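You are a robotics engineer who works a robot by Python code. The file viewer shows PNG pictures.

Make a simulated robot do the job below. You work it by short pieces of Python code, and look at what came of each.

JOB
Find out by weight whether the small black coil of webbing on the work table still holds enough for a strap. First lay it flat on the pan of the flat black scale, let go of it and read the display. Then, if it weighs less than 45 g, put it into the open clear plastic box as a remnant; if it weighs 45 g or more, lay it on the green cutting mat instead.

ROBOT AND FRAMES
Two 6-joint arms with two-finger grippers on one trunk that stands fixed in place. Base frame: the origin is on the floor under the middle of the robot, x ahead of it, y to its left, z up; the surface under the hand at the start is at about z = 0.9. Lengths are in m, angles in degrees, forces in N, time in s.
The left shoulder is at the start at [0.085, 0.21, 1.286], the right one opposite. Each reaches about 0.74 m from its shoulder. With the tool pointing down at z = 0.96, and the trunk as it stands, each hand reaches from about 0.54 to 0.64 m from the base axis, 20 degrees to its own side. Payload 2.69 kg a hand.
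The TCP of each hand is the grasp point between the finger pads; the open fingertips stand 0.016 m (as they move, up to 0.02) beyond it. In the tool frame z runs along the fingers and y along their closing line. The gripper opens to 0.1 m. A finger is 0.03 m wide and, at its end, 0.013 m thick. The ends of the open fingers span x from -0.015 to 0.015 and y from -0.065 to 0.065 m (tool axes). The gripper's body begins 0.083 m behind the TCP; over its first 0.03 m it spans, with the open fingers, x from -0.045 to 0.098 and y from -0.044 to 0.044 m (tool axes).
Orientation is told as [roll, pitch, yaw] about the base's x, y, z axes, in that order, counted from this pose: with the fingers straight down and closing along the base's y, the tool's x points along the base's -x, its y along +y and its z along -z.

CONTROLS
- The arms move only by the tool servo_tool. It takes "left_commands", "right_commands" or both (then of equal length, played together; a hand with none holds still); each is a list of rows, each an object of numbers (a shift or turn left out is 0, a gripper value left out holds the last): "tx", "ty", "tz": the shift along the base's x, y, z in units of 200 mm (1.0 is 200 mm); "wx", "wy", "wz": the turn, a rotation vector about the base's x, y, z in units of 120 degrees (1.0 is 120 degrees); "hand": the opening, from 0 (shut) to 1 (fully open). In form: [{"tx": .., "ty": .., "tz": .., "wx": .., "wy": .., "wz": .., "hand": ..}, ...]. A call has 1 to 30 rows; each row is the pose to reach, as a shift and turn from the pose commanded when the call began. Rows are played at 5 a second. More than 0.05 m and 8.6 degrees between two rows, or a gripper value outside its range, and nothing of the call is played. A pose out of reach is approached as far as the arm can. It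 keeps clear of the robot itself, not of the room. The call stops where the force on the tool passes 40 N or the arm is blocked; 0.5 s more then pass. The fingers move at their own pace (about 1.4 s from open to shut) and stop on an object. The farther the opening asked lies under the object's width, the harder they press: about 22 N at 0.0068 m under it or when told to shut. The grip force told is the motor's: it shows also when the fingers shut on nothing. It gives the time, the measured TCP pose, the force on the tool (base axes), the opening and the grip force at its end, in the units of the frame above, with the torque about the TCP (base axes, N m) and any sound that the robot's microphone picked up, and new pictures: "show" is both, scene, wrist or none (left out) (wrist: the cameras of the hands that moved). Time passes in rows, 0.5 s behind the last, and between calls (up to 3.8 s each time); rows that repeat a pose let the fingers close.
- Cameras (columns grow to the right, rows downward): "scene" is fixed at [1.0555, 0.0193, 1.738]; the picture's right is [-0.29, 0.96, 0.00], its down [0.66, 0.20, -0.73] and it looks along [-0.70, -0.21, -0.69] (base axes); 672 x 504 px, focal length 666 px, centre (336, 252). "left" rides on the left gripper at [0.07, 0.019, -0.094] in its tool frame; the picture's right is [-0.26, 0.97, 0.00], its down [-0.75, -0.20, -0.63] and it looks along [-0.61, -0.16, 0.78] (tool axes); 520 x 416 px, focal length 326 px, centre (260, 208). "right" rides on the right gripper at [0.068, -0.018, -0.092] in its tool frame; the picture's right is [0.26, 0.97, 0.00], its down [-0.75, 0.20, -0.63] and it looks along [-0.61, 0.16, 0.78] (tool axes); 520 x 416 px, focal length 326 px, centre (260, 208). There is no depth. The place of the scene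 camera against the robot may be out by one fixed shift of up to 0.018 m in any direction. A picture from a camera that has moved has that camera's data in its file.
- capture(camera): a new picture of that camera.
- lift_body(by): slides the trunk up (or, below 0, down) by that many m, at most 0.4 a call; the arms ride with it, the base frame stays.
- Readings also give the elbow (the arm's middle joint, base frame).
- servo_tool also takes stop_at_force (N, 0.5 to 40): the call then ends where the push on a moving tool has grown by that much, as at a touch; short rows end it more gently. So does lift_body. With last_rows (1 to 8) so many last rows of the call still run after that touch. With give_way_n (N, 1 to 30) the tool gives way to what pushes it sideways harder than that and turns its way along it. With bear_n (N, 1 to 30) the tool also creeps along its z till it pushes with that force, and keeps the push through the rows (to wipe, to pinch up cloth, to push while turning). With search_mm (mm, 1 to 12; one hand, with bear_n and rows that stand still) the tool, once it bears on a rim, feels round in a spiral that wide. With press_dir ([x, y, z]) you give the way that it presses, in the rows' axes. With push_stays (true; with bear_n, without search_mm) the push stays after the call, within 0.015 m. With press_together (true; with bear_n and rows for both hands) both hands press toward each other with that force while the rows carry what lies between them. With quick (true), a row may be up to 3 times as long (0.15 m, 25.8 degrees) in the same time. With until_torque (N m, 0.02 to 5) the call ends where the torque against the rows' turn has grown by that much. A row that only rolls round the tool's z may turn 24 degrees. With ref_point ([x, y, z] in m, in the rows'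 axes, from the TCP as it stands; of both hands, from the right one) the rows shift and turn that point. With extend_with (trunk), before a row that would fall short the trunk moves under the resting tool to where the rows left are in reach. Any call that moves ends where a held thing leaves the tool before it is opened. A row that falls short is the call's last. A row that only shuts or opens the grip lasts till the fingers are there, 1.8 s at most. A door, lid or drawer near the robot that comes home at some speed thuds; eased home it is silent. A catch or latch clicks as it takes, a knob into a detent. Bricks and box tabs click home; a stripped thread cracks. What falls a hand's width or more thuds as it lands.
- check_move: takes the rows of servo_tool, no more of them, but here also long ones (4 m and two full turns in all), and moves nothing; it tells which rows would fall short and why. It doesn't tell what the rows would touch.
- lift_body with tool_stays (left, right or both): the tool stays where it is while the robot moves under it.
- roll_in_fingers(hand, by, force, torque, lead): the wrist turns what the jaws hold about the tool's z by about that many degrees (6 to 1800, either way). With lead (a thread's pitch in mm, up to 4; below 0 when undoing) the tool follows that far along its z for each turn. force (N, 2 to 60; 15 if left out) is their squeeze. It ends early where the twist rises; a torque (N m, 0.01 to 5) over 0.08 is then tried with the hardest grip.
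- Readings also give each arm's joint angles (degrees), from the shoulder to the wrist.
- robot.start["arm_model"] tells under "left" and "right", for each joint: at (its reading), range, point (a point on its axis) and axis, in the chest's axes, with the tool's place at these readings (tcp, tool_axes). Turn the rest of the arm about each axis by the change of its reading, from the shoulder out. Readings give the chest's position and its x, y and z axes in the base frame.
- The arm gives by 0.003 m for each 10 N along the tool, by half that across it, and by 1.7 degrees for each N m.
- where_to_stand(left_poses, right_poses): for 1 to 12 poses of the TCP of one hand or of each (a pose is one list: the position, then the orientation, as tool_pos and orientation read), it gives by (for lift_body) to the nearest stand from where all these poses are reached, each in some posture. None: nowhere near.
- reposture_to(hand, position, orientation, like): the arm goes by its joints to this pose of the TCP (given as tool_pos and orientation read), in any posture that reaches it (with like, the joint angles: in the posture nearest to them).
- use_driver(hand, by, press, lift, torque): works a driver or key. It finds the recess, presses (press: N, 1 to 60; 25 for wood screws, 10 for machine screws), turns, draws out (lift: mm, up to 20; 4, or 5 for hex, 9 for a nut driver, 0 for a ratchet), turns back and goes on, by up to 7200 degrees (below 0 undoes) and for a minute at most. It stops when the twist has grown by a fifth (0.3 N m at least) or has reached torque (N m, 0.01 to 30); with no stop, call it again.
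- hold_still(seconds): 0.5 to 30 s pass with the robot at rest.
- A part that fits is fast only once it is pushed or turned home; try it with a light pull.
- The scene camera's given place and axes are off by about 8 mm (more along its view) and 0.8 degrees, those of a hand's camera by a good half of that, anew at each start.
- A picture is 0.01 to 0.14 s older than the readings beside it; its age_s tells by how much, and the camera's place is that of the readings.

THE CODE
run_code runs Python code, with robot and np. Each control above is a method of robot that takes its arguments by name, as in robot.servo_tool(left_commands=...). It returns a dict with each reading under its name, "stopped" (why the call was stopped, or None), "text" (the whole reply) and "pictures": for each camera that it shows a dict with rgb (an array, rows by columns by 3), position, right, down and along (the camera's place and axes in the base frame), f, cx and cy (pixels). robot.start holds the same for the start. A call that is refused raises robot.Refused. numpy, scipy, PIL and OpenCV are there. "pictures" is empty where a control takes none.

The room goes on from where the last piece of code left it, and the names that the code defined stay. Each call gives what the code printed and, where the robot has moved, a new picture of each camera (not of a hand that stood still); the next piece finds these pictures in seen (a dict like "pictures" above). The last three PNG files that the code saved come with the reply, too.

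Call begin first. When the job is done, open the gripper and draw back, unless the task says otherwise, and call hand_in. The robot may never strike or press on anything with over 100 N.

Request:
begin()

```text
The code runs in /workdir/runs/start0.
time: 0.0
left_tool_pos: [0.5614, 0.2116, 1.0001]
left_orientation: [0.1, 0.1, -0.1]
left_force: [-1.8, -0.6, -0.9]
left_moment: [-0.01, 0.01, 0.01]
left_width: 0.1
left_finger_force: 0.0
left_joint angles: [53.3, 6.8, 0.0, 64.0, 11.8, -114.8, 13.4]
left_elbow: [0.3294, 0.2052, 1.1298]
right_tool_pos: [0.2345, -0.6987, 1.1502]
right_orientation: [0.0, 0.0, 0.0]
right_force: [0.8, 0.5, -0.2]
right_moment: [-0.01, -0.02, 0.04]
right_width: 0.1001
right_finger_force: 0.0
right_joint angles: [-6.7, 102.9, 0.0, 55.3, 104.4, -92.1, -35.6]
right_elbow: [0.0911, -0.4929, 1.3438]
trunk travel left (down, up): [-0.837, 0.103]
chest position: [0.0005, 0.0003, 1.279]
chest axes: [[1.0, 0.0002, -0.0001], [-0.0002, 1.0, 0.0002], [0.0001, -0.0002, 1.0]]
at 0 s; pictures: scene, right, left
```

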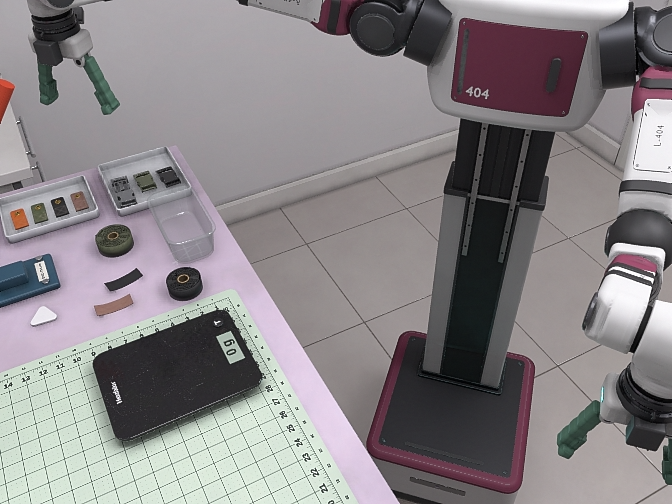

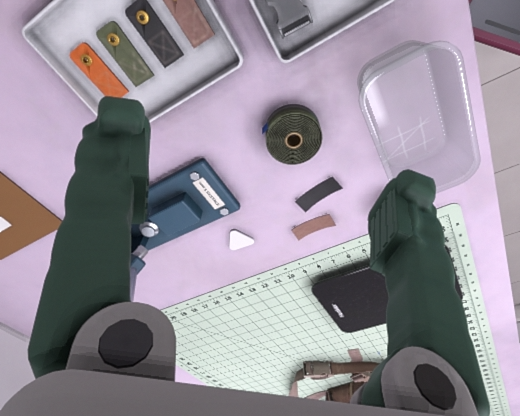

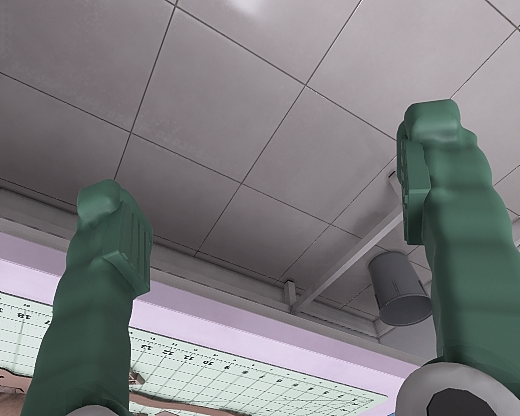

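```python
from PIL import Image
import cv2
P=robot.start['pictures']
for k,v in P.items():
    print(k,{a:(np.round(b,4).tolist() if a!='rgb' else b.shape) for a,b in v.items()})
def ray(p,u,v):
    d=np.array(p['along'])+np.array(p['right'])*(u-p['cx'])/p['f']+np.array(p['down'])*(v-p['cy'])/p['f']
    return np.array(p['position']),d/np.linalg.norm(d)
def onz(p,u,v,z):
    o,d=ray(p,u,v); return o+d*(z-o[2])/d[2]
def proj(p,X):
    d=np.array(X)-np.array(p['position']); a=d@np.array(p['along'])
    return np.array([p['cx']+p['f']*(d@np.array(p['right']))/a,p['cy']+p['f']*(d@np.array(p['down']))/a])
def tri(*obs):
    A=np.zeros((3,3));b=np.zeros(3)
    for p,u,v in obs:
        o,d=ray(p,u,v);M=np.eye(3)-np.outer(d,d);A+=M;b+=M@o
    X=np.linalg.solve(A,b)
    return X,[np.round(proj(p,X)-[u,v],1) for p,u,v in obs]
def crop(p,box,s,name):
    im=Image.fromarray(p['rgb']).crop(box); im=im.resize((im.width*s,im.height*s),Image.BICUBIC); im.save(name)
crop(P['scene'],(0,130,300,460),3,'a.png')
crop(P['right'],(200,0,520,416),3,'b.png')
print(tri((P['scene'],114,236),(P['right'],293,140)))
print(tri((P['scene'],44,315),(P['right'],241,240)))
print(tri((P['scene'],114,305),(P['right'],314,227)))
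print(robot.start.keys())
print(robot.start['arm_model'])
```

```text
scene {'position': [1.0555, 0.0193, 1.738], 'right': [-0.2876, 0.9578, 0.0], 'down': [0.6563, 0.197, -0.7284], 'along': [-0.6976, -0.2095, -0.6852], 'f': 665.5, 'cx': 336.0, 'cy': 252.0, 'age_s': 0.123, 'rgb': (504, 672, 3)}
right {'position': [0.1668, -0.7151, 1.2428], 'right': [-0.2595, 0.9658, 0.0017], 'down': [0.7511, 0.2007, 0.6288], 'along': [0.6069, 0.1644, -0.7775], 'f': 326.1, 'cx': 260.0, 'cy': 208.0, 'age_s': 0.14, 'rgb': (416, 520, 3)}
left {'position': [0.4917, 0.2291, 1.0946], 'right': [0.2597, 0.9657, 0.0011], 'down': [0.7497, -0.2023, 0.6302], 'along': [0.6088, -0.1629, -0.7765], 'f': 326.1, 'cx': 260.0, 'cy': 208.0, 'age_s': 0.135, 'rgb': (416, 520, 3)}
(array([ 0.3096995 , -0.63378965,  0.92792835]), [array([-3.7,  0.6]), array([ 5.7, -2.3])])
(array([ 0.49381326, -0.6548883 ,  0.90618541]), [array([-0.1,  0. ]), array([ 0.1, -0.1])])
(array([ 0.4415267 , -0.55917261,  0.90501671]), [array([-2.2,  0.4]), array([ 2.4, -0.9])])
dict_keys(['stopped', 'text', 'time', 'left_tool_pos', 'left_orientation', 'left_force', 'left_moment', 'left_width', 'left_finger_force', 'left_joint angles', 'left_elbow', 'right_tool_pos', 'right_orientation', 'right_force', 'right_moment', 'right_width', 'right_finger_force', 'right_joint angles', 'right_elbow', 'trunk travel left (down, up)', 'chest position', 'chest axes', 'pictures', 'arm_model'])
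{'left': {'at': [53.26, 6.76, 0.0, 64.01, 11.84, -114.75, 13.44], 'range': [[-66.0, 170.0], [-23.0, 147.0], [0.0, 0.0], [2.0, 144.0], [-164.0, 164.0], [-115.0, 115.0], [-172.0, 172.0]], 'point': [[0.0698, 0.1483, 0.0], [0.085, 0.2103, 0.0073], [0.153, 0.2103, -0.0458], [0.3282, 0.204, -0.1487], [0.407, 0.1908, -0.1416], [0.5616, 0.2122, -0.0746], [0.5616, 0.2122, -0.1296]], 'axis': [[0.0, -0.9554, -0.2953], [0.5981, -0.2366, 0.7657], [0.0, 0.0, 0.0], [-0.1451, -0.9716, -0.187], [-0.883, 0.2124, -0.4186], [-0.2336, -0.9723, -0.0006], [0.0, -0.0006, 1.0]], 'slides': [False, False, False, False, False, False, False], 'tcp': [0.5616, 0.2123, -0.2796], 'tool_axes': [[-1.0, 0.0012, 0.0], [0.0012, 1.0, 0.0006], [0.0, 0.0006, -1.0]]}, 'right': {'at': [-6.68, 102.94, 0.0, 55.34, 104.38, -92.11, -35.64], 'range': [[-66.0, 170.0], [-23.0, 147.0], [0.0, 0.0], [2.0, 144.0], [-164.0, 164.0], [-115.0, 115.0], [-172.0, 172.0]], 'point': [[0.0698, -0.1478, 0.0001], [0.0676, -0.212, 0.0002], [0.0669, -0.296, 0.0196], [0.0925, -0.4932, 0.0618], [0.1379, -0.5586, 0.0714], [0.2347, -0.698, 0.0772], [0.2347, -0.698, 0.0222]], 'axis': [[0.0, -0.9553, 0.2957], [-0.9932, 0.0344, 0.1109], [0.0, 0.0, 0.0], [0.1158, 0.2222, 0.9681], [0.8121, -0.5824, 0.0365], [-0.5828, -0.8126, -0.0002], [-0.0002, 0.0004, -1.0]], 'slides': [False, False, False, False, False, False, False], 'tcp': [0.2347, -0.6979, -0.1278], 'tool_axes': [[-1.0, 0.0001, 0.0002], [0.0001, 1.0, 0.0004], [-0.0002, 0.0004, -1.0]]}}
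at 0 s; pictures: a.png, b.png
```

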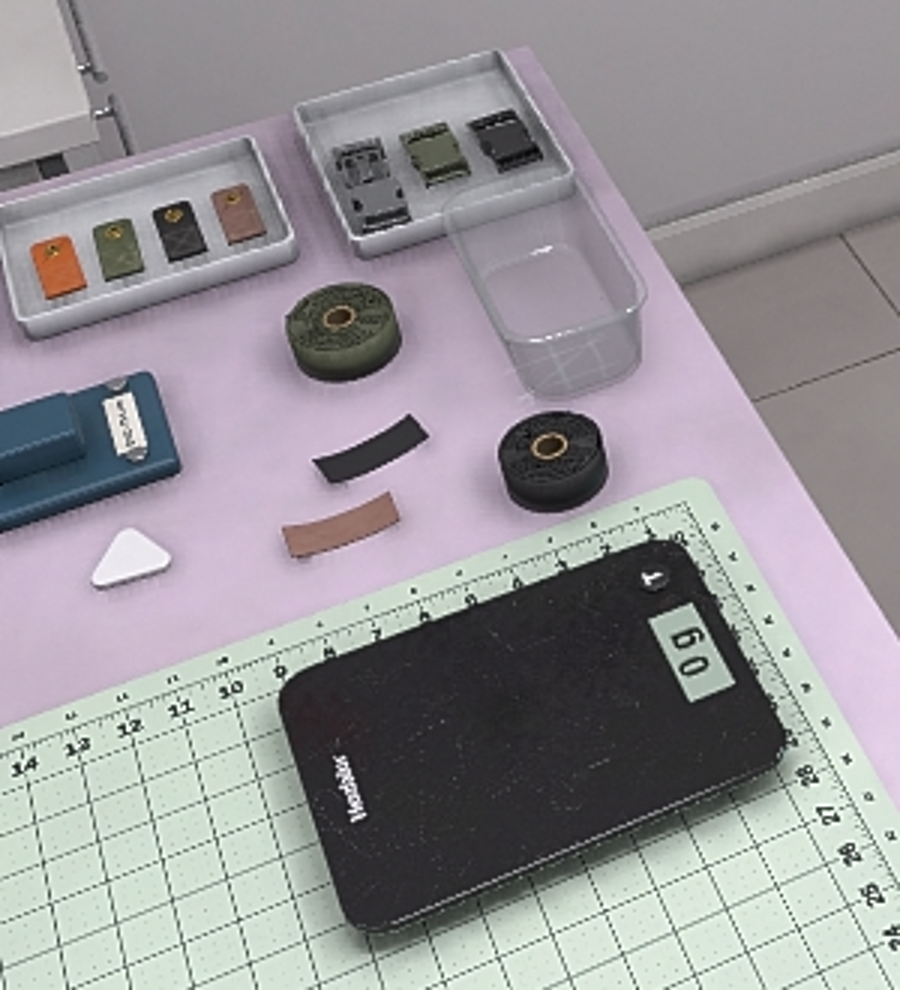

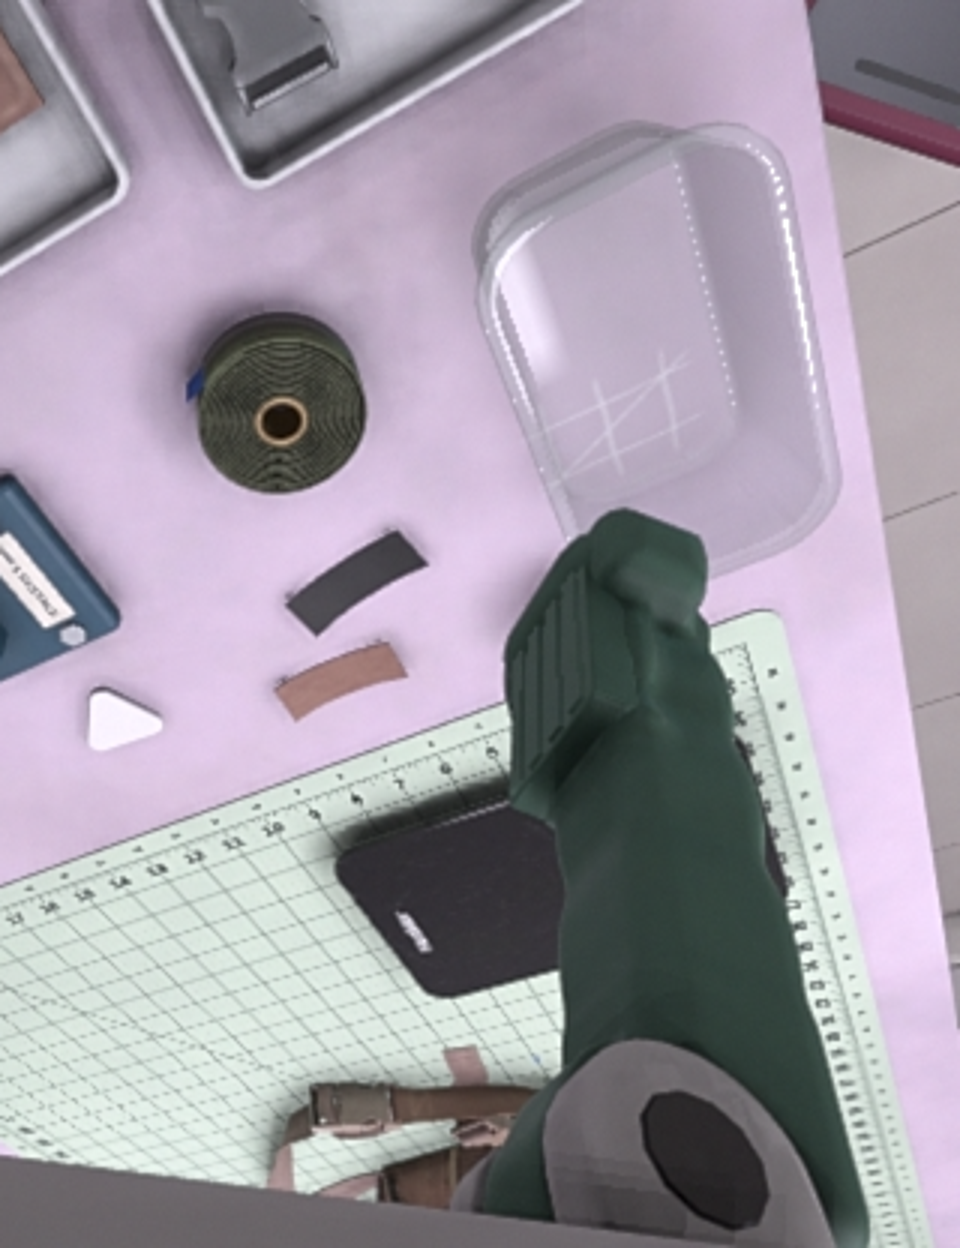

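```python
S=P['scene']
for n,(u,v,z) in dict(coil=(183,278.5,0.927),scA=(92,357,0.92),scB=(226,307,0.92),scC=(264,379,0.92),scD=(121,444,0.92),disp=(230,347,0.92),btn=(218,323,0.92),box1=(148,198,0.96),box2=(192,187,0.96),box3=(217,232,0.96),box4=(170,246,0.96),edge1=(176,146,0.9),edge2=(395,504,0.9)).items():
    print(n,np.round(onz(S,u,v,z),3))
print(robot.where_to_stand(right_poses=[[0.42,-0.47,0.92,0,0,0],[0.55,-0.38,0.94,0,0,0],[0.3,-0.5,0.95,0,0,0]]))
```

```text
coil [ 0.368 -0.46   0.927]
scA [ 0.556 -0.522  0.92 ]
scB [ 0.402 -0.366  0.92 ]
scC [ 0.518 -0.254  0.92 ]
scD [ 0.676 -0.403  0.92 ]
disp [ 0.477 -0.327  0.92 ]
btn [ 0.437 -0.365  0.92 ]
box1 [ 0.223 -0.597  0.96 ]
box2 [ 0.169 -0.533  0.96 ]
box3 [ 0.274 -0.434  0.96 ]
box4 [ 0.331 -0.497  0.96 ]
edge1 [-0.024 -0.674  0.9  ]
edge2 [ 0.642 -0.024  0.9  ]
{'stopped': None, 'text': 'by: -0.1', 'by': -0.1, 'pictures': {}}
at 0 s; pictures: scene
```

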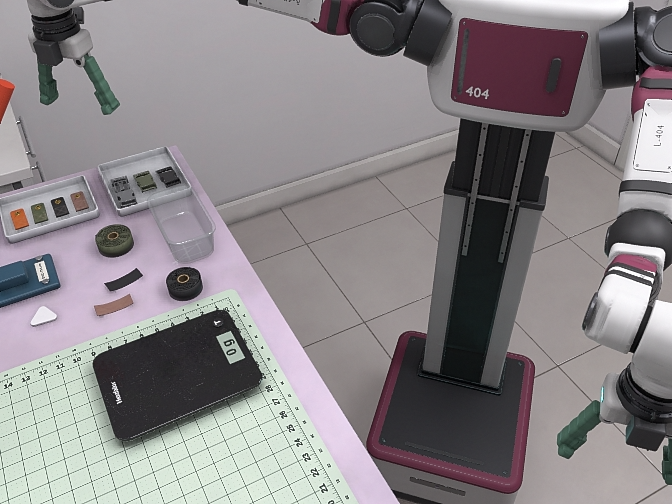

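```python
from scipy.spatial.transform import Rotation as Rot
state={'pos':np.array(robot.start['right_tool_pos'],float),'ori':np.array(robot.start['right_orientation'],float)}
def upd(r):
    state['pos']=np.array(r['right_tool_pos'],float); state['ori']=np.array(r['right_orientation'],float); state['r']=r
def rows_to(pos,ori=None,step=0.03,astep=6,hand=None,minrows=1):
    p0=state['pos']; R0=Rot.from_euler('xyz',state['ori'],degrees=True)
    R1=R0 if ori is None else Rot.from_euler('xyz',ori,degrees=True)
    dv=np.degrees((R1*R0.inv()).as_rotvec()); dp=np.array(pos)-p0
    n=max(minrows,int(np.ceil(np.linalg.norm(dp)/step)),int(np.ceil(np.linalg.norm(dv)/astep)))
    rows=[]
    for i in range(1,n+1):
        s=i/n
        row=dict(zip(['tx','ty','tz'],(dp*s/0.2).tolist())); row.update(zip(['wx','wy','wz'],(dv*s/120).tolist()))
        if hand is not None: row['hand']=hand
        rows.append(row)
    return rows
def brief(r):
    for k in ['stopped','time','right_tool_pos','right_orientation','right_force','right_moment','right_width','right_finger_force','right_joint angles','right_elbow','chest position']:
        print(k,r.get(k))
    for l in r['text'].split('\n'):
        if 'sound' in l.lower() or 'short' in l.lower(): print('!!',l)
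def go(pos,ori=None,step=0.03,astep=6,hand=None,minrows=1,**kw):
    rows=rows_to(pos,ori,step,astep,hand,minrows)
    r=robot.servo_tool(right_commands=rows,**kw); upd(r); brief(r); return r
rows=rows_to([0.36,-0.48,1.10],[0,0,0])
print(robot.check_move(right_commands=rows)['text'])
for yaw in (-45,0,45):
  for p in ([0.368,-0.46,0.915],[0.555,-0.40,0.935],[0.25,-0.515,0.92]):
    print(yaw,p,robot.where_to_stand(right_poses=[p+[0,0,yaw]])['text'])
```

```text
right hand would fall short: row 2, 3, 4, 5, 6, 7, 8, 9 (row 2: the arm can't take that pose from this posture; short by 0.028 m and 0.0 degrees; another posture of the arm reaches the last pose; with extend_with the robot looks for a place from which the rows are in reach)
-45 [0.368, -0.46, 0.915] by: 0.0
-45 [0.555, -0.4, 0.935] by: None
-45 [0.25, -0.515, 0.92] by: 0.0
0 [0.368, -0.46, 0.915] by: 0.0
0 [0.555, -0.4, 0.935] by: None
0 [0.25, -0.515, 0.92] by: 0.0
45 [0.368, -0.46, 0.915] by: 0.0
45 [0.555, -0.4, 0.935] by: None
45 [0.25, -0.515, 0.92] by: 0.0
at 0 s; pictures: scene
```

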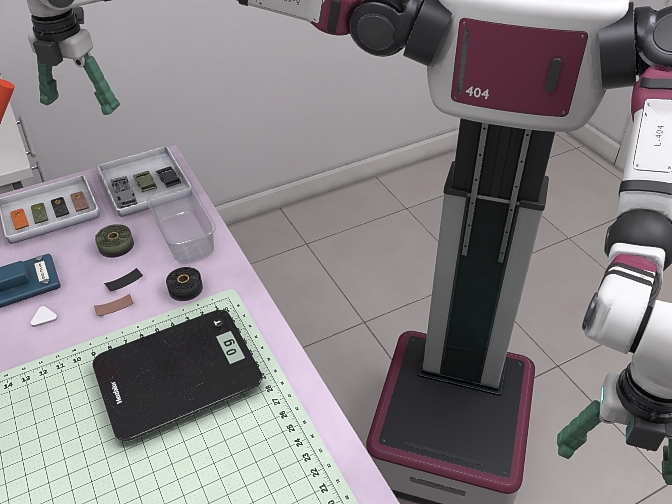

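```python
from scipy.optimize import least_squares
AM=robot.start['arm_model']['right']
chest0=np.array(robot.start['chest position'])
def fk(q,chest=None,pts=False):
    chest=chest0 if chest is None else chest
    R=np.eye(3);t=np.zeros(3);P=[]
    for i in range(7):
        ax=np.array(AM['axis'][i]);pt=np.array(AM['point'][i])
        P.append(R@pt+t+chest)
        if np.linalg.norm(ax)<0.5: continue
        Ri=Rot.from_rotvec(ax/np.linalg.norm(ax)*np.radians(q[i]-AM['at'][i])).as_matrix()
        t=R@(pt-Ri@pt)+t; R=R@Ri
    p=R@np.array(AM['tcp'])+t+chest
    Rt=R@np.array(AM['tool_axes']).T
    return (p,Rt,np.array(P)) if pts else (p,Rt)
Rb=np.diag([-1.,1,-1])
def Rtool(ori): return Rot.from_euler('xyz',ori,degrees=True).as_matrix()@Rb
idx=[0,1,3,4,5,6]
lo=np.array([AM['range'][i][0] for i in idx]);hi=np.array([AM['range'][i][1] for i in idx])
def ik(pos,ori,q0,chest=None):
    Rd=Rtool(ori)
    def f(x):
        q=np.zeros(7);q[idx]=x;p,R=fk(q,chest)
        return np.r_[(p-pos)*100,Rot.from_matrix(R@Rd.T).as_rotvec()*20]
    s=least_squares(f,np.clip(np.array(q0)[idx],lo+1e-3,hi-1e-3),bounds=(lo,hi),max_nfev=60)
    q=np.zeros(7);q[idx]=s.x
    return q,np.linalg.norm(s.fun)
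rng=np.random.default_rng(0)
def allik(pos,ori,chest=None,n=14):
    out=[]
    for k in range(n):
        q0=np.zeros(7);q0[idx]=rng.uniform(lo,hi)
        q,e=ik(pos,ori,q0,chest)
        if e<0.05 and not any(np.abs(q-o).max()<2 for o in out): out.append(q)
    return out
for pos in ([0.2345,-0.6987,1.15],[0.36,-0.48,1.10],[0.368,-0.46,1.0],[0.368,-0.46,0.915],[0.52,-0.38,0.935],[0.25,-0.515,0.92],[0.25,-0.515,1.02]):
    print(pos)
    for q in allik(pos,[0,0,0]): print('   ',np.round(q),np.round(fk(q,pts=True)[2][3],2))
```

```text
[0.2345, -0.6987, 1.15]
    [  17.   95.    0.   19. -104.  101.  112.] [ 0.12 -0.49  1.32]
    [ -6. 102.   0.  55. 104. -92. -36.] [ 0.09 -0.49  1.34]
[0.36, -0.48, 1.1]
    [  8.  88.   0. 112.  91. -97.  24.] [ 0.11 -0.5   1.27]
    [-39. 145.   0. 102. 143. -43.  -5.] [ 0.19 -0.39  1.46]
[0.368, -0.46, 1.0]
    [   7.   63.    0.  111.   67. -105.   21.] [ 0.12 -0.47  1.15]
[0.368, -0.46, 0.915]
    [   6.   47.    0.  100.   48. -102.    9.] [ 0.12 -0.42  1.09]
[0.52, -0.38, 0.935]
    [  40.   26.    0.   64.   25. -105.    0.] [ 0.29 -0.31  1.11]
[0.25, -0.515, 0.92]
    [-23.  78.   0.  84. -98.  67. 166.] [ 0.03 -0.49  1.22]
    [-27.  75.   0. 112.  68. -71.  14.] [ 0.02 -0.49  1.21]
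[0.25, -0.515, 1.02]
at 0 s; pictures: none, as the robot has not moved
```

```python
q0=np.array(robot.start['right_joint angles'],float)
q1,e=ik([0.368,-0.47,1.06],[0,0,0],[7,63,0,111,67,-105,21]);print(q1,e)
for s in np.linspace(0,1,9):
    q=q0+(q1-q0)*s;p,R,Pp=fk(q,pts=True)
    print(np.round(p,3),np.round(Rot.from_matrix(R@Rb).as_euler('xyz',degrees=True)),np.round(Pp[3],2))
qn=[7,63,0,111,67,-105,21]
for dz in (0,0.05,0.1,-0.05):
  print('dz',dz)
  for pitch in (0,-10,-20):
    out=[]
    for pos in ([0.368,-0.46,0.915],[0.368,-0.46,1.0],[0.545,-0.395,0.935],[0.545,-0.395,1.0],[0.25,-0.515,0.92],[0.25,-0.515,1.02]):
        q,e=ik(pos,[0,pitch,-45],qn,chest0+[0,0,dz]); out.append((round(e,2),int(q[3]),int(q[5])))
    print(pitch,out)
```

```text
[   8.93555833   76.18814345    0.          111.92431285   80.54385345
 -102.97682227   24.53216448] 4.244824728199529e-10
[ 0.235 -0.698  1.151] [ 0.  0. -0.] [ 0.09 -0.49  1.34]
[ 0.251 -0.675  1.126] [ 2.  2. -0.] [ 0.09 -0.5   1.32]
[ 0.268 -0.65   1.105] [ 3.  4. -0.] [ 0.09 -0.5   1.31]
[ 0.286 -0.623  1.088] [ 4.  6. -0.] [ 0.1  -0.5   1.29]
[ 0.303 -0.595  1.075] [ 4.  6. -0.] [ 0.1  -0.5   1.28]
[ 0.321 -0.565  1.065] [3. 6. 0.] [ 0.1  -0.5   1.26]
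[ 0.337 -0.534  1.06 ] [2. 5. 0.] [ 0.11 -0.5   1.25]
[ 0.353 -0.503  1.058] [1. 3. 0.] [ 0.12 -0.49  1.23]
[ 0.368 -0.47   1.06 ] [-0.  0.  0.] [ 0.12 -0.49  1.22]
dz 0
0 [(np.float64(0.0), 100, -102), (np.float64(0.0), 110, -105), (np.float64(0.0), 45, -96), (np.float64(0.0), 57, -108), (np.float64(0.0), 111, -70), (np.float64(2.77), 111, -48)]
-10 [(np.float64(0.0), 108, -97), (np.float64(0.0), 119, -100), (np.float64(0.0), 62, -96), (np.float64(0.0), 72, -107), (np.float64(0.0), 118, -63), (np.float64(4.4), 121, -52)]
-20 [(np.float64(0.0), 112, -93), (np.float64(0.0), 125, -99), (np.float64(0.0), 72, -92), (np.float64(0.0), 81, -104), (np.float64(0.0), 122, -61), (np.float64(4.6), 132, -59)]
dz 0.05
0 [(np.float64(0.0), 90, -96), (np.float64(0.0), 105, -104), (np.float64(0.07), 16, -76), (np.float64(0.0), 48, -99), (np.float64(0.0), 103, -77), (np.float64(0.09), 116, -37)]
-10 [(np.float64(0.0), 98, -91), (np.float64(0.0), 113, -100), (np.float64(0.0), 51, -84), (np.float64(0.0), 65, -99), (np.float64(0.0), 110, -70), (np.float64(1.14), 122, -38)]
-20 [(np.float64(0.0), 103, -84), (np.float64(0.0), 118, -97), (np.float64(0.0), 62, -81), (np.float64(0.0), 75, -95), (np.float64(0.0), 113, -65), (np.float64(0.94), 125, -40)]
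dz 0.1
0 [(np.float64(0.0), 79, -88), (np.float64(0.0), 97, -100), (np.float64(1.6), 16, -68), (np.float64(0.0), 31, -85), (np.float64(0.0), 93, -77), (np.float64(0.0), 111, -70)]
-10 [(np.float64(0.0), 87, -82), (np.float64(0.0), 105, -96), (np.float64(0.0), 30, -68), (np.float64(0.0), 55, -88), (np.float64(0.0), 99, -69), (np.float64(0.0), 118, -63)]
-20 [(np.float64(0.0), 91, -75), (np.float64(0.0), 110, -90), (np.float64(0.0), 48, -68), (np.float64(0.0), 66, -84), (np.float64(0.0), 102, -61), (np.float64(0.0), 122, -61)]
dz -0.05
0 [(np.float64(0.0), 107, -105), (np.float64(0.0), 113, -104), (np.float64(0.0), 55, -106), (np.float64(0.51), 58, -114), (np.float64(0.09), 116, -37), (np.float64(4.68), 106, -62)]
-10 [(np.float64(0.0), 115, -101), (np.float64(0.0), 122, -96), (np.float64(0.0), 70, -105), (np.float64(0.24), 75, -114), (np.float64(1.14), 122, -38), (np.float64(6.62), 116, -64)]
-20 [(np.float64(0.0), 121, -98), (np.float64(0.0), 130, -94), (np.float64(0.0), 79, -101), (np.float64(0.0), 85, -112), (np.float64(0.94), 125, -40), (np.float64(7.47), 136, -77)]
at 0 s; pictures: none, as the robot has not moved
```

```python
def rows_from_poses(poses,hand=None):
    p0=state['pos']; R0=Rot.from_euler('xyz',state['ori'],degrees=True); rows=[]
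    for p,R in poses:
        dv=np.degrees((R*R0.inv()).as_rotvec()); dp=np.array(p)-p0
        row=dict(zip(['tx','ty','tz'],(dp/0.2).tolist())); row.update(zip(['wx','wy','wz'],(dv/120).tolist()))
        if hand is not None: row['hand']=hand
        rows.append(row)
    return rows
poses=[]
for s in np.linspace(0,1,17)[1:]:
    p,R=fk(q0+(q1-q0)*s); poses.append((p,Rot.from_matrix(R@Rb)))
rows=rows_from_poses(poses)
c=robot.check_move(right_commands=rows);print(c)
if 'fall short' not in c['text']:
    r=robot.servo_tool(right_commands=rows);upd(r);brief(r)
```

```text
{'stopped': None, 'text': 'every row is in reach', 'every row is in reach': '', 'pictures': {}}
stopped None
time 3.8
right_tool_pos [0.3702, -0.4679, 1.062]
right_orientation [-0.2, 0.2, 0.2]
right_force [-0.7, -0.1, 0.6]
right_moment [0.0, 0.01, 0.02]
right_width 0.1001
right_finger_force 0.2
right_joint angles [9.9, 75.7, 0.0, 112.0, 80.4, -104.3, 24.7]
right_elbow [0.1245, -0.4889, 1.2142]
chest position [0.0006, 0.0006, 1.279]
at 4 s; pictures: scene, right
```

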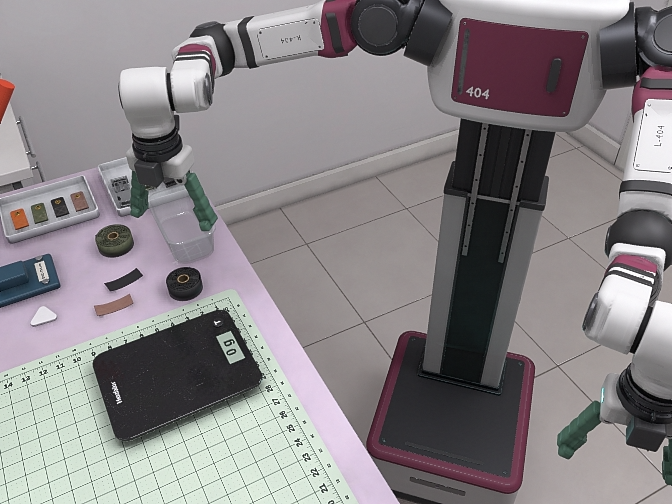

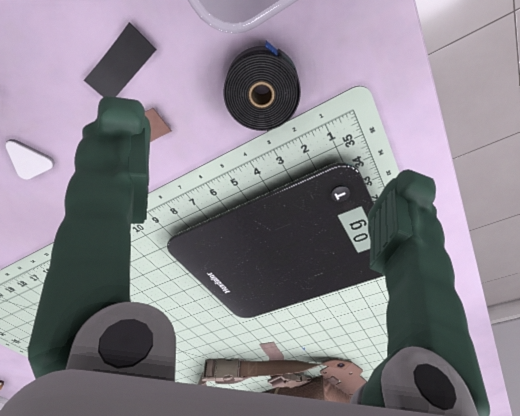

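```python
W0=P['right'];W1=seen['right'];S1=seen['scene']
crop(W1,(180,0,400,160),5,'a.png')
crop(W1,(140,130,420,340),4,'b.png')
print('coil',tri((S,183,278.5),(W1,262,95)))
print('chalk',tri((W0,241,240),(W1,29,160)))
print('logo',tri((W0,338,310),(W1,219,283)),tri((S,115.5,393),(W1,219,283)))
print('btn',tri((S,218,323),(W1,340,195)))
for z in (0.92,0.925,0.93): print(z,onz(W1,262,95,z))
```

```text
coil (array([ 0.37539678, -0.45971856,  0.93349575]), [array([-2.6,  0.3]), array([ 5.9, -1.7])])
chalk (array([ 0.50804748, -0.65229304,  0.89113997]), [array([ 0.1, -0.2]), array([-0.2,  0.4])])
logo (array([ 0.61737468, -0.4503898 ,  0.90755072]), [array([-0.,  0.]), array([-0. , -0.1])]) (array([ 0.60347853, -0.45282715,  0.91913915]), [array([0.6, 0.1]), array([-0.9,  0.3])])
btn (array([ 0.44438953, -0.36766663,  0.92456478]), [array([-3.8,  1. ]), array([ 7. , -1.7])])
0.92 [ 0.3822568  -0.46196582  0.92      ]
0.925 [ 0.38053504 -0.46245782  0.925     ]
0.93 [ 0.37881329 -0.46294983  0.93      ]
at 4 s; pictures: a.png, b.png
```

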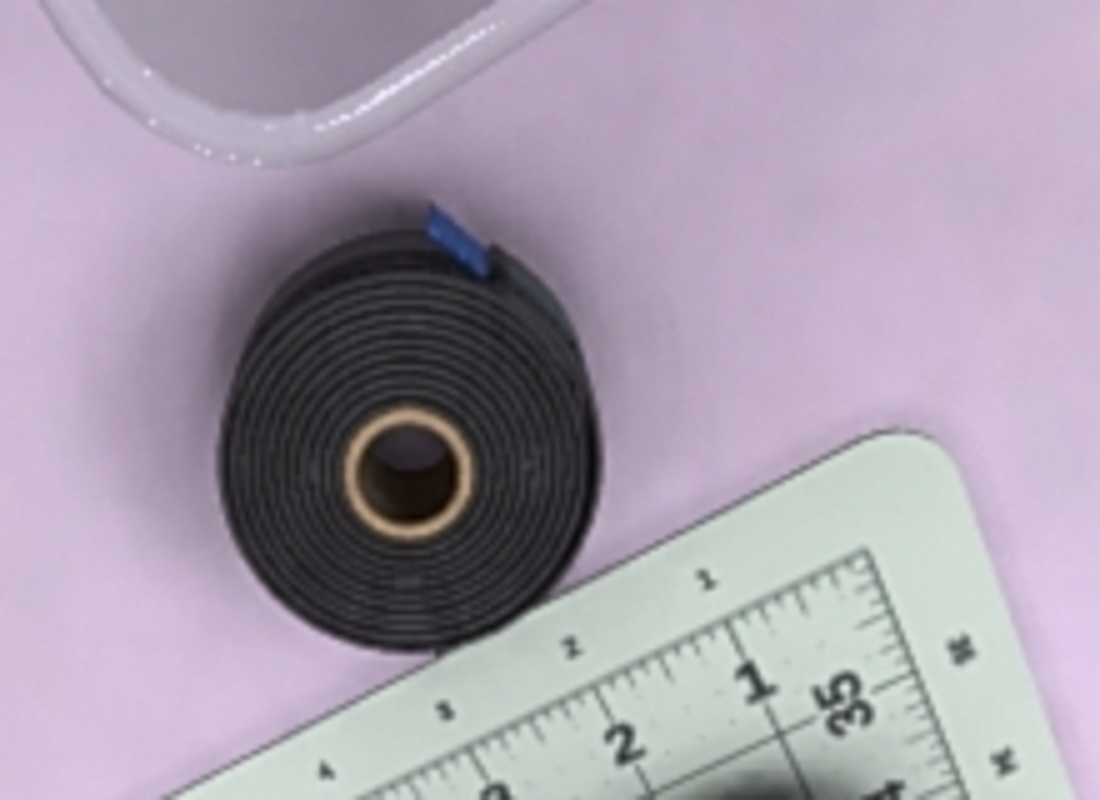

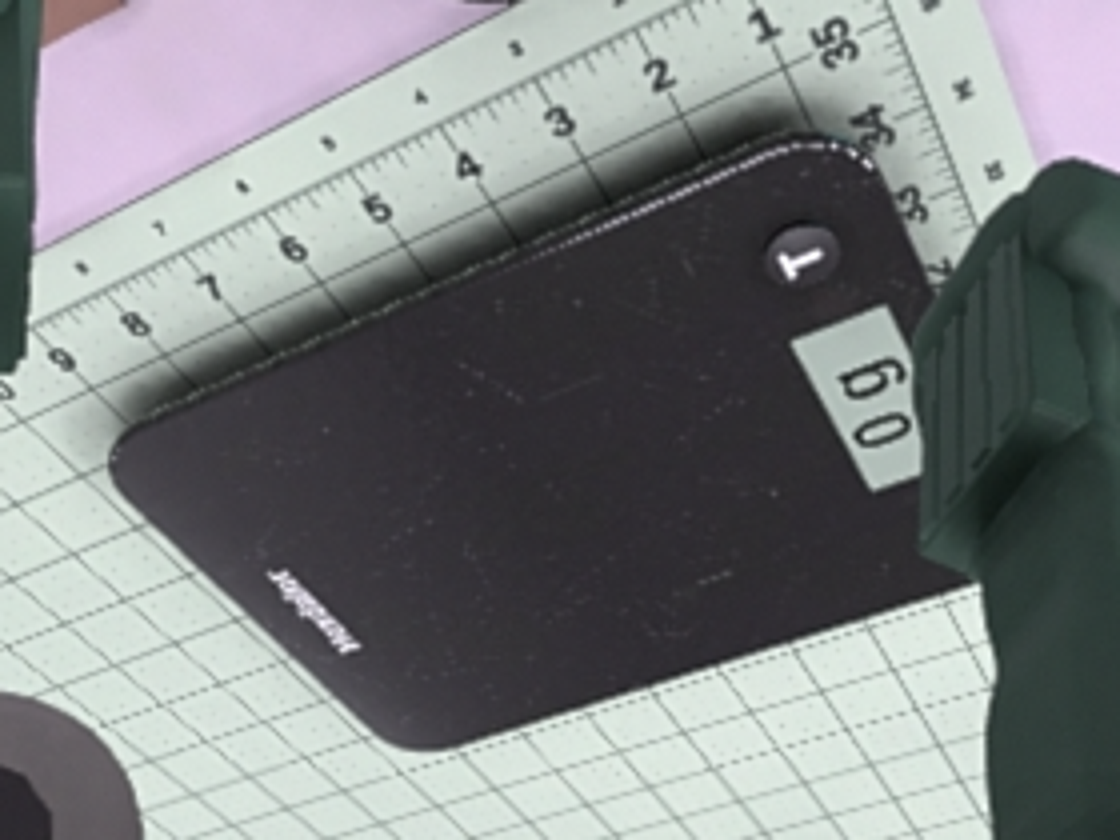

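```python
rows=rows_to([0.378,-0.462,1.01],[0,0,40],step=0.02,astep=4)
print(robot.check_move(right_commands=rows)['text'])
r=go([0.378,-0.462,1.01],[0,0,40],step=0.02,astep=4)
for p in ([0.548,-0.39,0.99],[0.548,-0.39,0.93],[0.54,-0.385,0.93]):
    print(p,robot.check_move(right_commands=rows_to(p,[0,0,0]))['text'])
```

```text
every row is in reach
stopped None
time 6.1
right_tool_pos [0.3764, -0.4637, 1.0091]
right_orientation [0.0, 0.0, 40.1]
right_force [0.1, 0.2, -1.2]
right_moment [0.01, 0.02, 0.0]
right_width 0.1001
right_finger_force 0.1
right_joint angles [9.5, 62.8, 0.0, 108.8, 67.2, -107.1, -19.6]
right_elbow [0.1322, -0.4648, 1.1544]
chest position [0.0007, 0.0005, 1.279]
[0.548, -0.39, 0.99] right hand would fall short: row 3, 4, 5, 6 (row 3: joint 5 at its end (1 is at the shoulder); short by 0.028 m and 6.0 degrees; another posture of the arm reaches the last pose; with extend_with the robot looks for a place from which the rows are in reach)
[0.548, -0.39, 0.93] every row is in reach
[0.54, -0.385, 0.93] every row is in reach
at 6 s; pictures: scene, right
```

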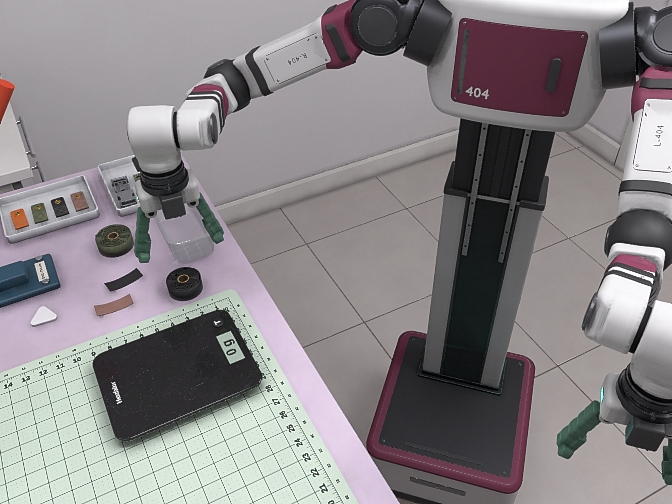

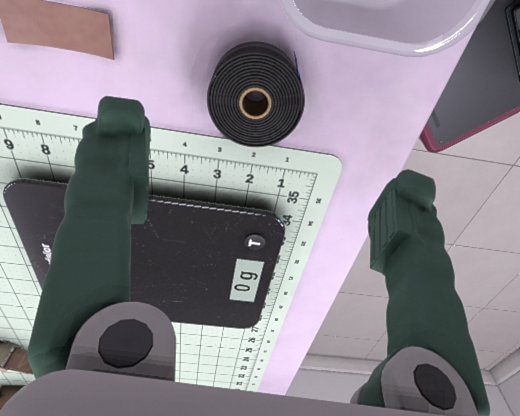

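```python
W2=seen['right']
crop(W2,(180,20,400,200),5,'a.png')
crop(W2,(140,150,360,340),5,'b.png')
print('coil',tri((W2,255.5,103),(W1,261.7,94.6)))
print('btn',tri((W2,255,242),(W1,340.3,195)))
print('grid corner',tri((W2,319.5,173.5),(W1,353.3,109.8)),tri((W2,319.5,173.5),(W1,353.3,109.8),(W0,448.3,215.3)))
print('disp corner',tri((W2,236,258),(W1,337.8,216)))
```

```text
coil (array([ 0.37978571, -0.46331717,  0.92049627]), [array([-1.7,  3.6]), array([-0.6, -3.2])])
btn (array([ 0.44894848, -0.36966624,  0.91564464]), [array([-2.8,  3.7]), array([ 0.5, -4.1])])
grid corner (array([ 0.37762862, -0.38807004,  0.90182903]), [array([-2.2,  4. ]), array([-0.3, -4.2])]) (array([ 0.37834348, -0.38818205,  0.90098791]), [array([-3.3,  3.7]), array([-1. , -3.8]), array([ 1.2, -0.3])])
disp corner (array([ 0.47798438, -0.35772584,  0.90845022]), [array([-2.6,  3.2]), array([ 0.6, -3.6])])
at 6 s; pictures: a.png, b.png
```

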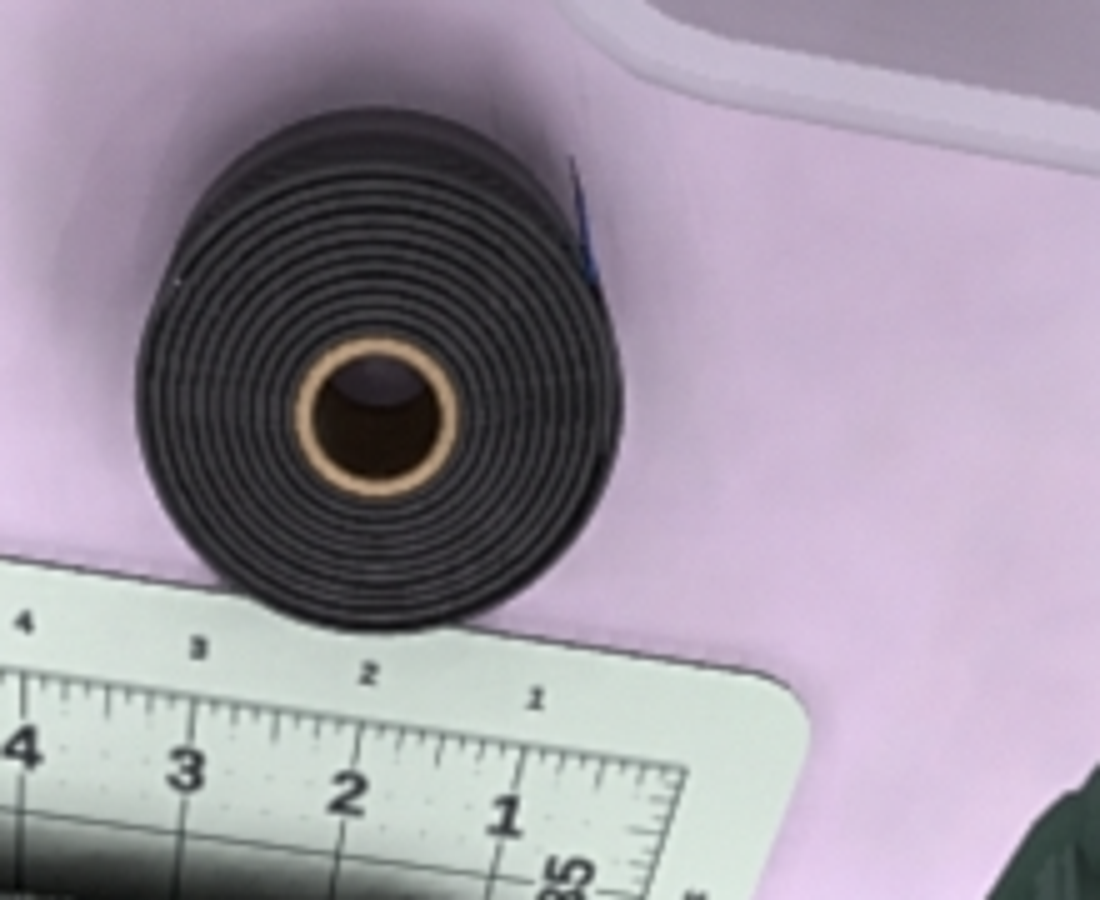

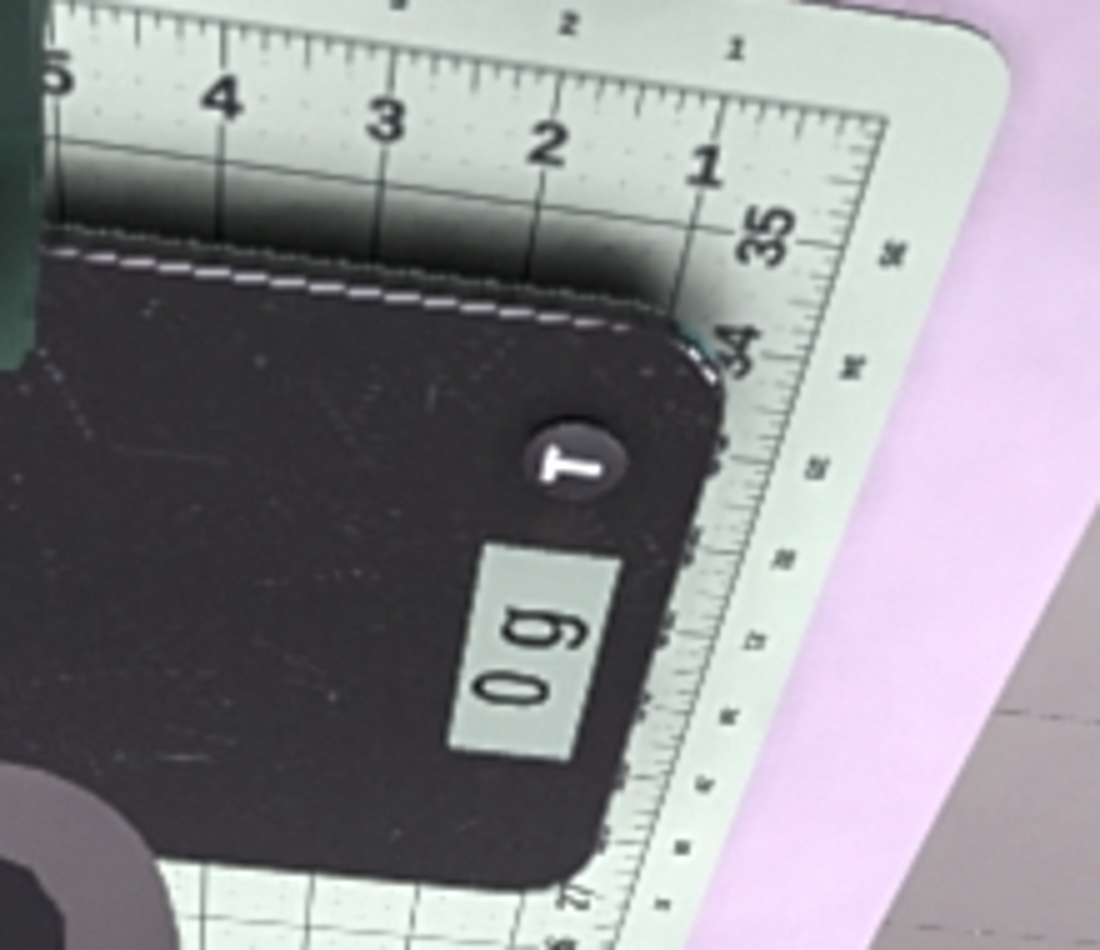

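```python
crop(W1,(240,80,400,240),6,'a.png')
crop(W0,(380,180,480,260),8,'b.png')
crop(W1,(0,10,200,200),5,'c.png')
```

```text
at 6 s; pictures: a.png, b.png, c.png
```

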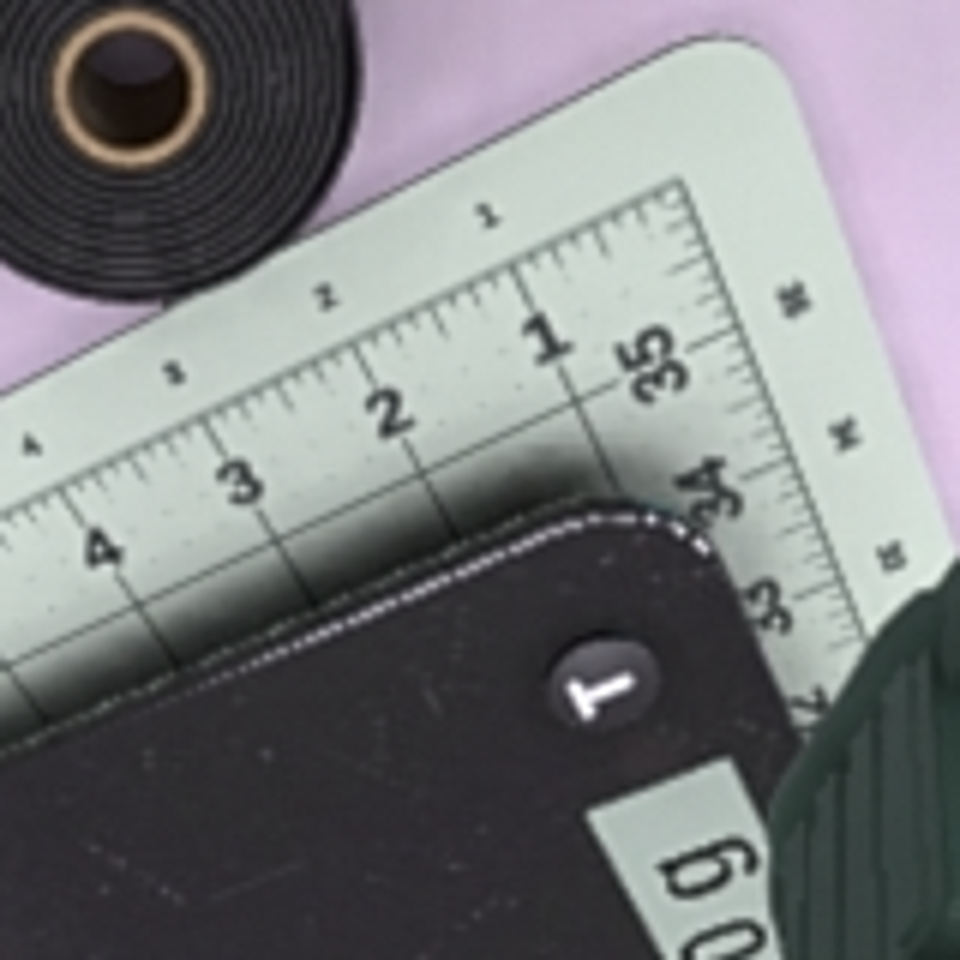

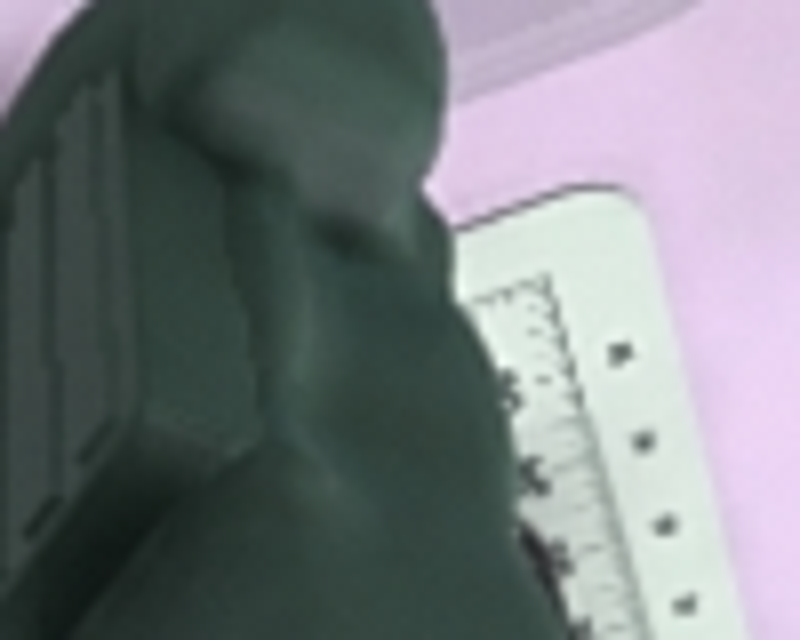

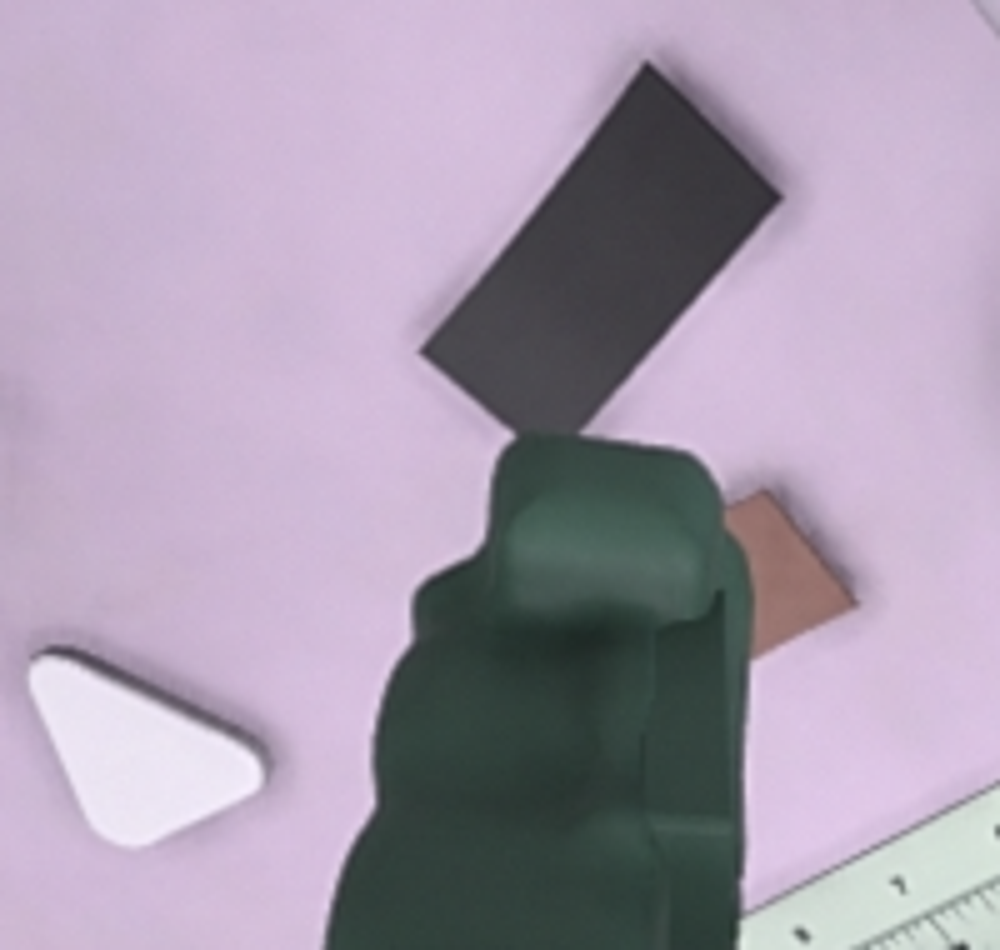

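```python
def cc(x,y,ox,oy,s): return (ox+x/s,oy+y/s)
def corr(p,x):
    M=np.array([p['right'],p['down'],p['along']]).T
    M2=M@Rot.from_rotvec(x[3:6]).as_matrix()
    q=dict(p);q['position']=np.array(p['position'])+M@x[:3];q['right'],q['down'],q['along']=M2.T
    return q
grid=[(W2,0,0,cc(886,120,140,150,5)),(W2,1,0,cc(723,97,140,150,5)),(W2,2,0,cc(559,72,140,150,5)),(W2,3,0,cc(392,46,140,150,5)),(W2,4,0,cc(224,22,140,150,5)),
(W2,1,1,cc(695,226,140,150,5)),(W2,3,1,cc(382,182,140,150,5)),(W2,4,1,cc(221,160,140,150,5)),(W2,0,2,cc(810,362,140,150,5)),
(W1,0,0,cc(680,177,240,80,6)),(W1,1,0,cc(513,261,240,80,6)),(W1,2,0,cc(356,341,240,80,6)),(W1,3,0,cc(206,416,240,80,6)),(W1,4,0,cc(63,488,240,80,6)),(W1,1,1,cc(575,403,240,80,6)),(W1,3,1,cc(277,541,240,80,6)),(W1,0,2,cc(796,459,240,80,6)),(W1,7,0,cc(937,914,0,10,5)),
(W0,0,0,cc(547,274,380,180,8))]
pts={'coil':[(W2,cc(377,416,180,20,5)),(W1,cc(130,88,240,80,6))],
'btn':[(W2,cc(549,463,140,150,5)),(W1,cc(583,701,240,80,6))],
'd1':[(W2,cc(484,542,140,150,5)),(W1,cc(586,813,240,80,6))],
'd2':[(W2,cc(622,559,140,150,5)),(W1,cc(726,757,240,80,6))],
'k1':[(W1,cc(647,60,0,10,5)),(W0,cc(393,529,200,0,3))],
'k2':[(W1,cc(783,197,0,10,5)),(W0,cc(428,564,200,0,3))],
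'k3':[(W1,cc(419,352,0,10,5)),(W0,cc(286,604,200,0,3))],
'b1':[(W1,cc(859,604,0,10,5)),(W0,cc(408,674,200,0,3)),(W2,(114.5,59))],
'logo':[(W0,(338,310.5)),(W1,(219,283))]}
names=list(pts)
X0=np.concatenate([tri(*[(p,*uv) for p,uv in pts[n]])[0] for n in names])
def res(x):
    out=[];g=x[6:9];a=x[9]
    e1=np.array([np.cos(a),np.sin(a),0]);e2=np.array([-np.sin(a),np.cos(a),0])
    for p,i,j,uv in grid: out+=list(proj(corr(p,x),g+0.0254*(i*e1+j*e2))-uv)
    for k,n in enumerate(names):
        for p,uv in pts[n]: out+=list(proj(corr(p,x),x[10+3*k:13+3*k])-uv)
    out+=list(x[:3]/0.004*0.7)+list(x[3:6]/np.radians(0.5)*0.7)
    return np.array(out)
s=least_squares(res,np.r_[np.zeros(6),0.378,-0.388,0.902,-0.8,X0],x_scale=0.01)
camx=s.x[:6]
print(np.round(s.x[:3]*1000,1),np.round(np.degrees(s.x[3:6]),2),s.x[6:9],np.degrees(s.x[9]),np.sqrt(np.mean(s.fun**2)))
for k,n in enumerate(names): print(n,np.round(s.x[10+3*k:13+3*k],4))
print(np.round(s.fun,1))
```

```text
[-3.7 -6.2 -5. ] [-0.35 -0.69 -0.68] [ 0.38110604 -0.39053248  0.88728927] -44.44784324567647 0.42959879594187744
coil [ 0.3823 -0.4701  0.9084]
btn [ 0.4559 -0.3757  0.908 ]
d1 [ 0.4779 -0.3652  0.9068]
d2 [ 0.4594 -0.3495  0.9085]
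k1 [ 0.3643 -0.5753  0.8883]
k2 [ 0.3768 -0.5542  0.8904]
k3 [ 0.4145 -0.6079  0.8928]
b1 [ 0.4411 -0.5358  0.8903]
logo [ 0.6169 -0.4587  0.9074]
[ 0.1  0.2  0.6 -0.   0.6  0.1  0.5  0.3  0.  -0.  -0.5  0.2 -0.2  0.2
  0.   0.  -0.7 -0.  -0.2  0.4 -0.3  0.4 -0.5  0.2 -0.3  0.2  0.1 -0.1
  0.4 -0.7  0.5 -0.4 -0.5 -0.9 -0.2  0.2 -0.2  0.2  0.2 -0.3  0.1  0.4
 -0.3  0.3  0.1 -0.5 -0.4  0.4  0.2 -0.6 -0.5  0.5  0.2 -0.8 -0.3  0.4
  0.5 -0.6 -0.1  0.1  0.1 -0.2  0.1 -0.3 -0.3  0.4  0.9  0.5  0.1  0.5
 -0.1 -0.8 -0.1  0.2  0.  -0.1 -0.7 -1.1 -0.9 -0.5 -1.  -1. ]
at 6 s; pictures: none, as the robot has not moved
```

```python
r=go([0.381,-0.468,0.955],[0,0,40],step=0.012,show='wrist')
W3=r['pictures']['right']
print(proj(corr(W3,camx),[0.3823,-0.4701,0.9084]),proj(W3,[0.3798,-0.4633,0.9205]))
crop(W3,(80,20,460,300),3,'a.png')
```

```text
stopped None
time 7.5
right_tool_pos [0.3799, -0.467, 0.9552]
right_orientation [0.1, -0.1, 39.8]
right_force [-0.1, 0.0, 0.0]
right_moment [-0.01, -0.01, -0.01]
right_width 0.1001
right_finger_force 0.2
right_joint angles [9.3, 52.7, 0.0, 101.3, 55.1, -105.6, -27.7]
right_elbow [0.1373, -0.4403, 1.1133]
chest position [0.0004, 0.0004, 1.279]
[266.8659971  148.85459766] [267.50828701 156.58776267]
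at 8 s; pictures: scene, right, a.png
```

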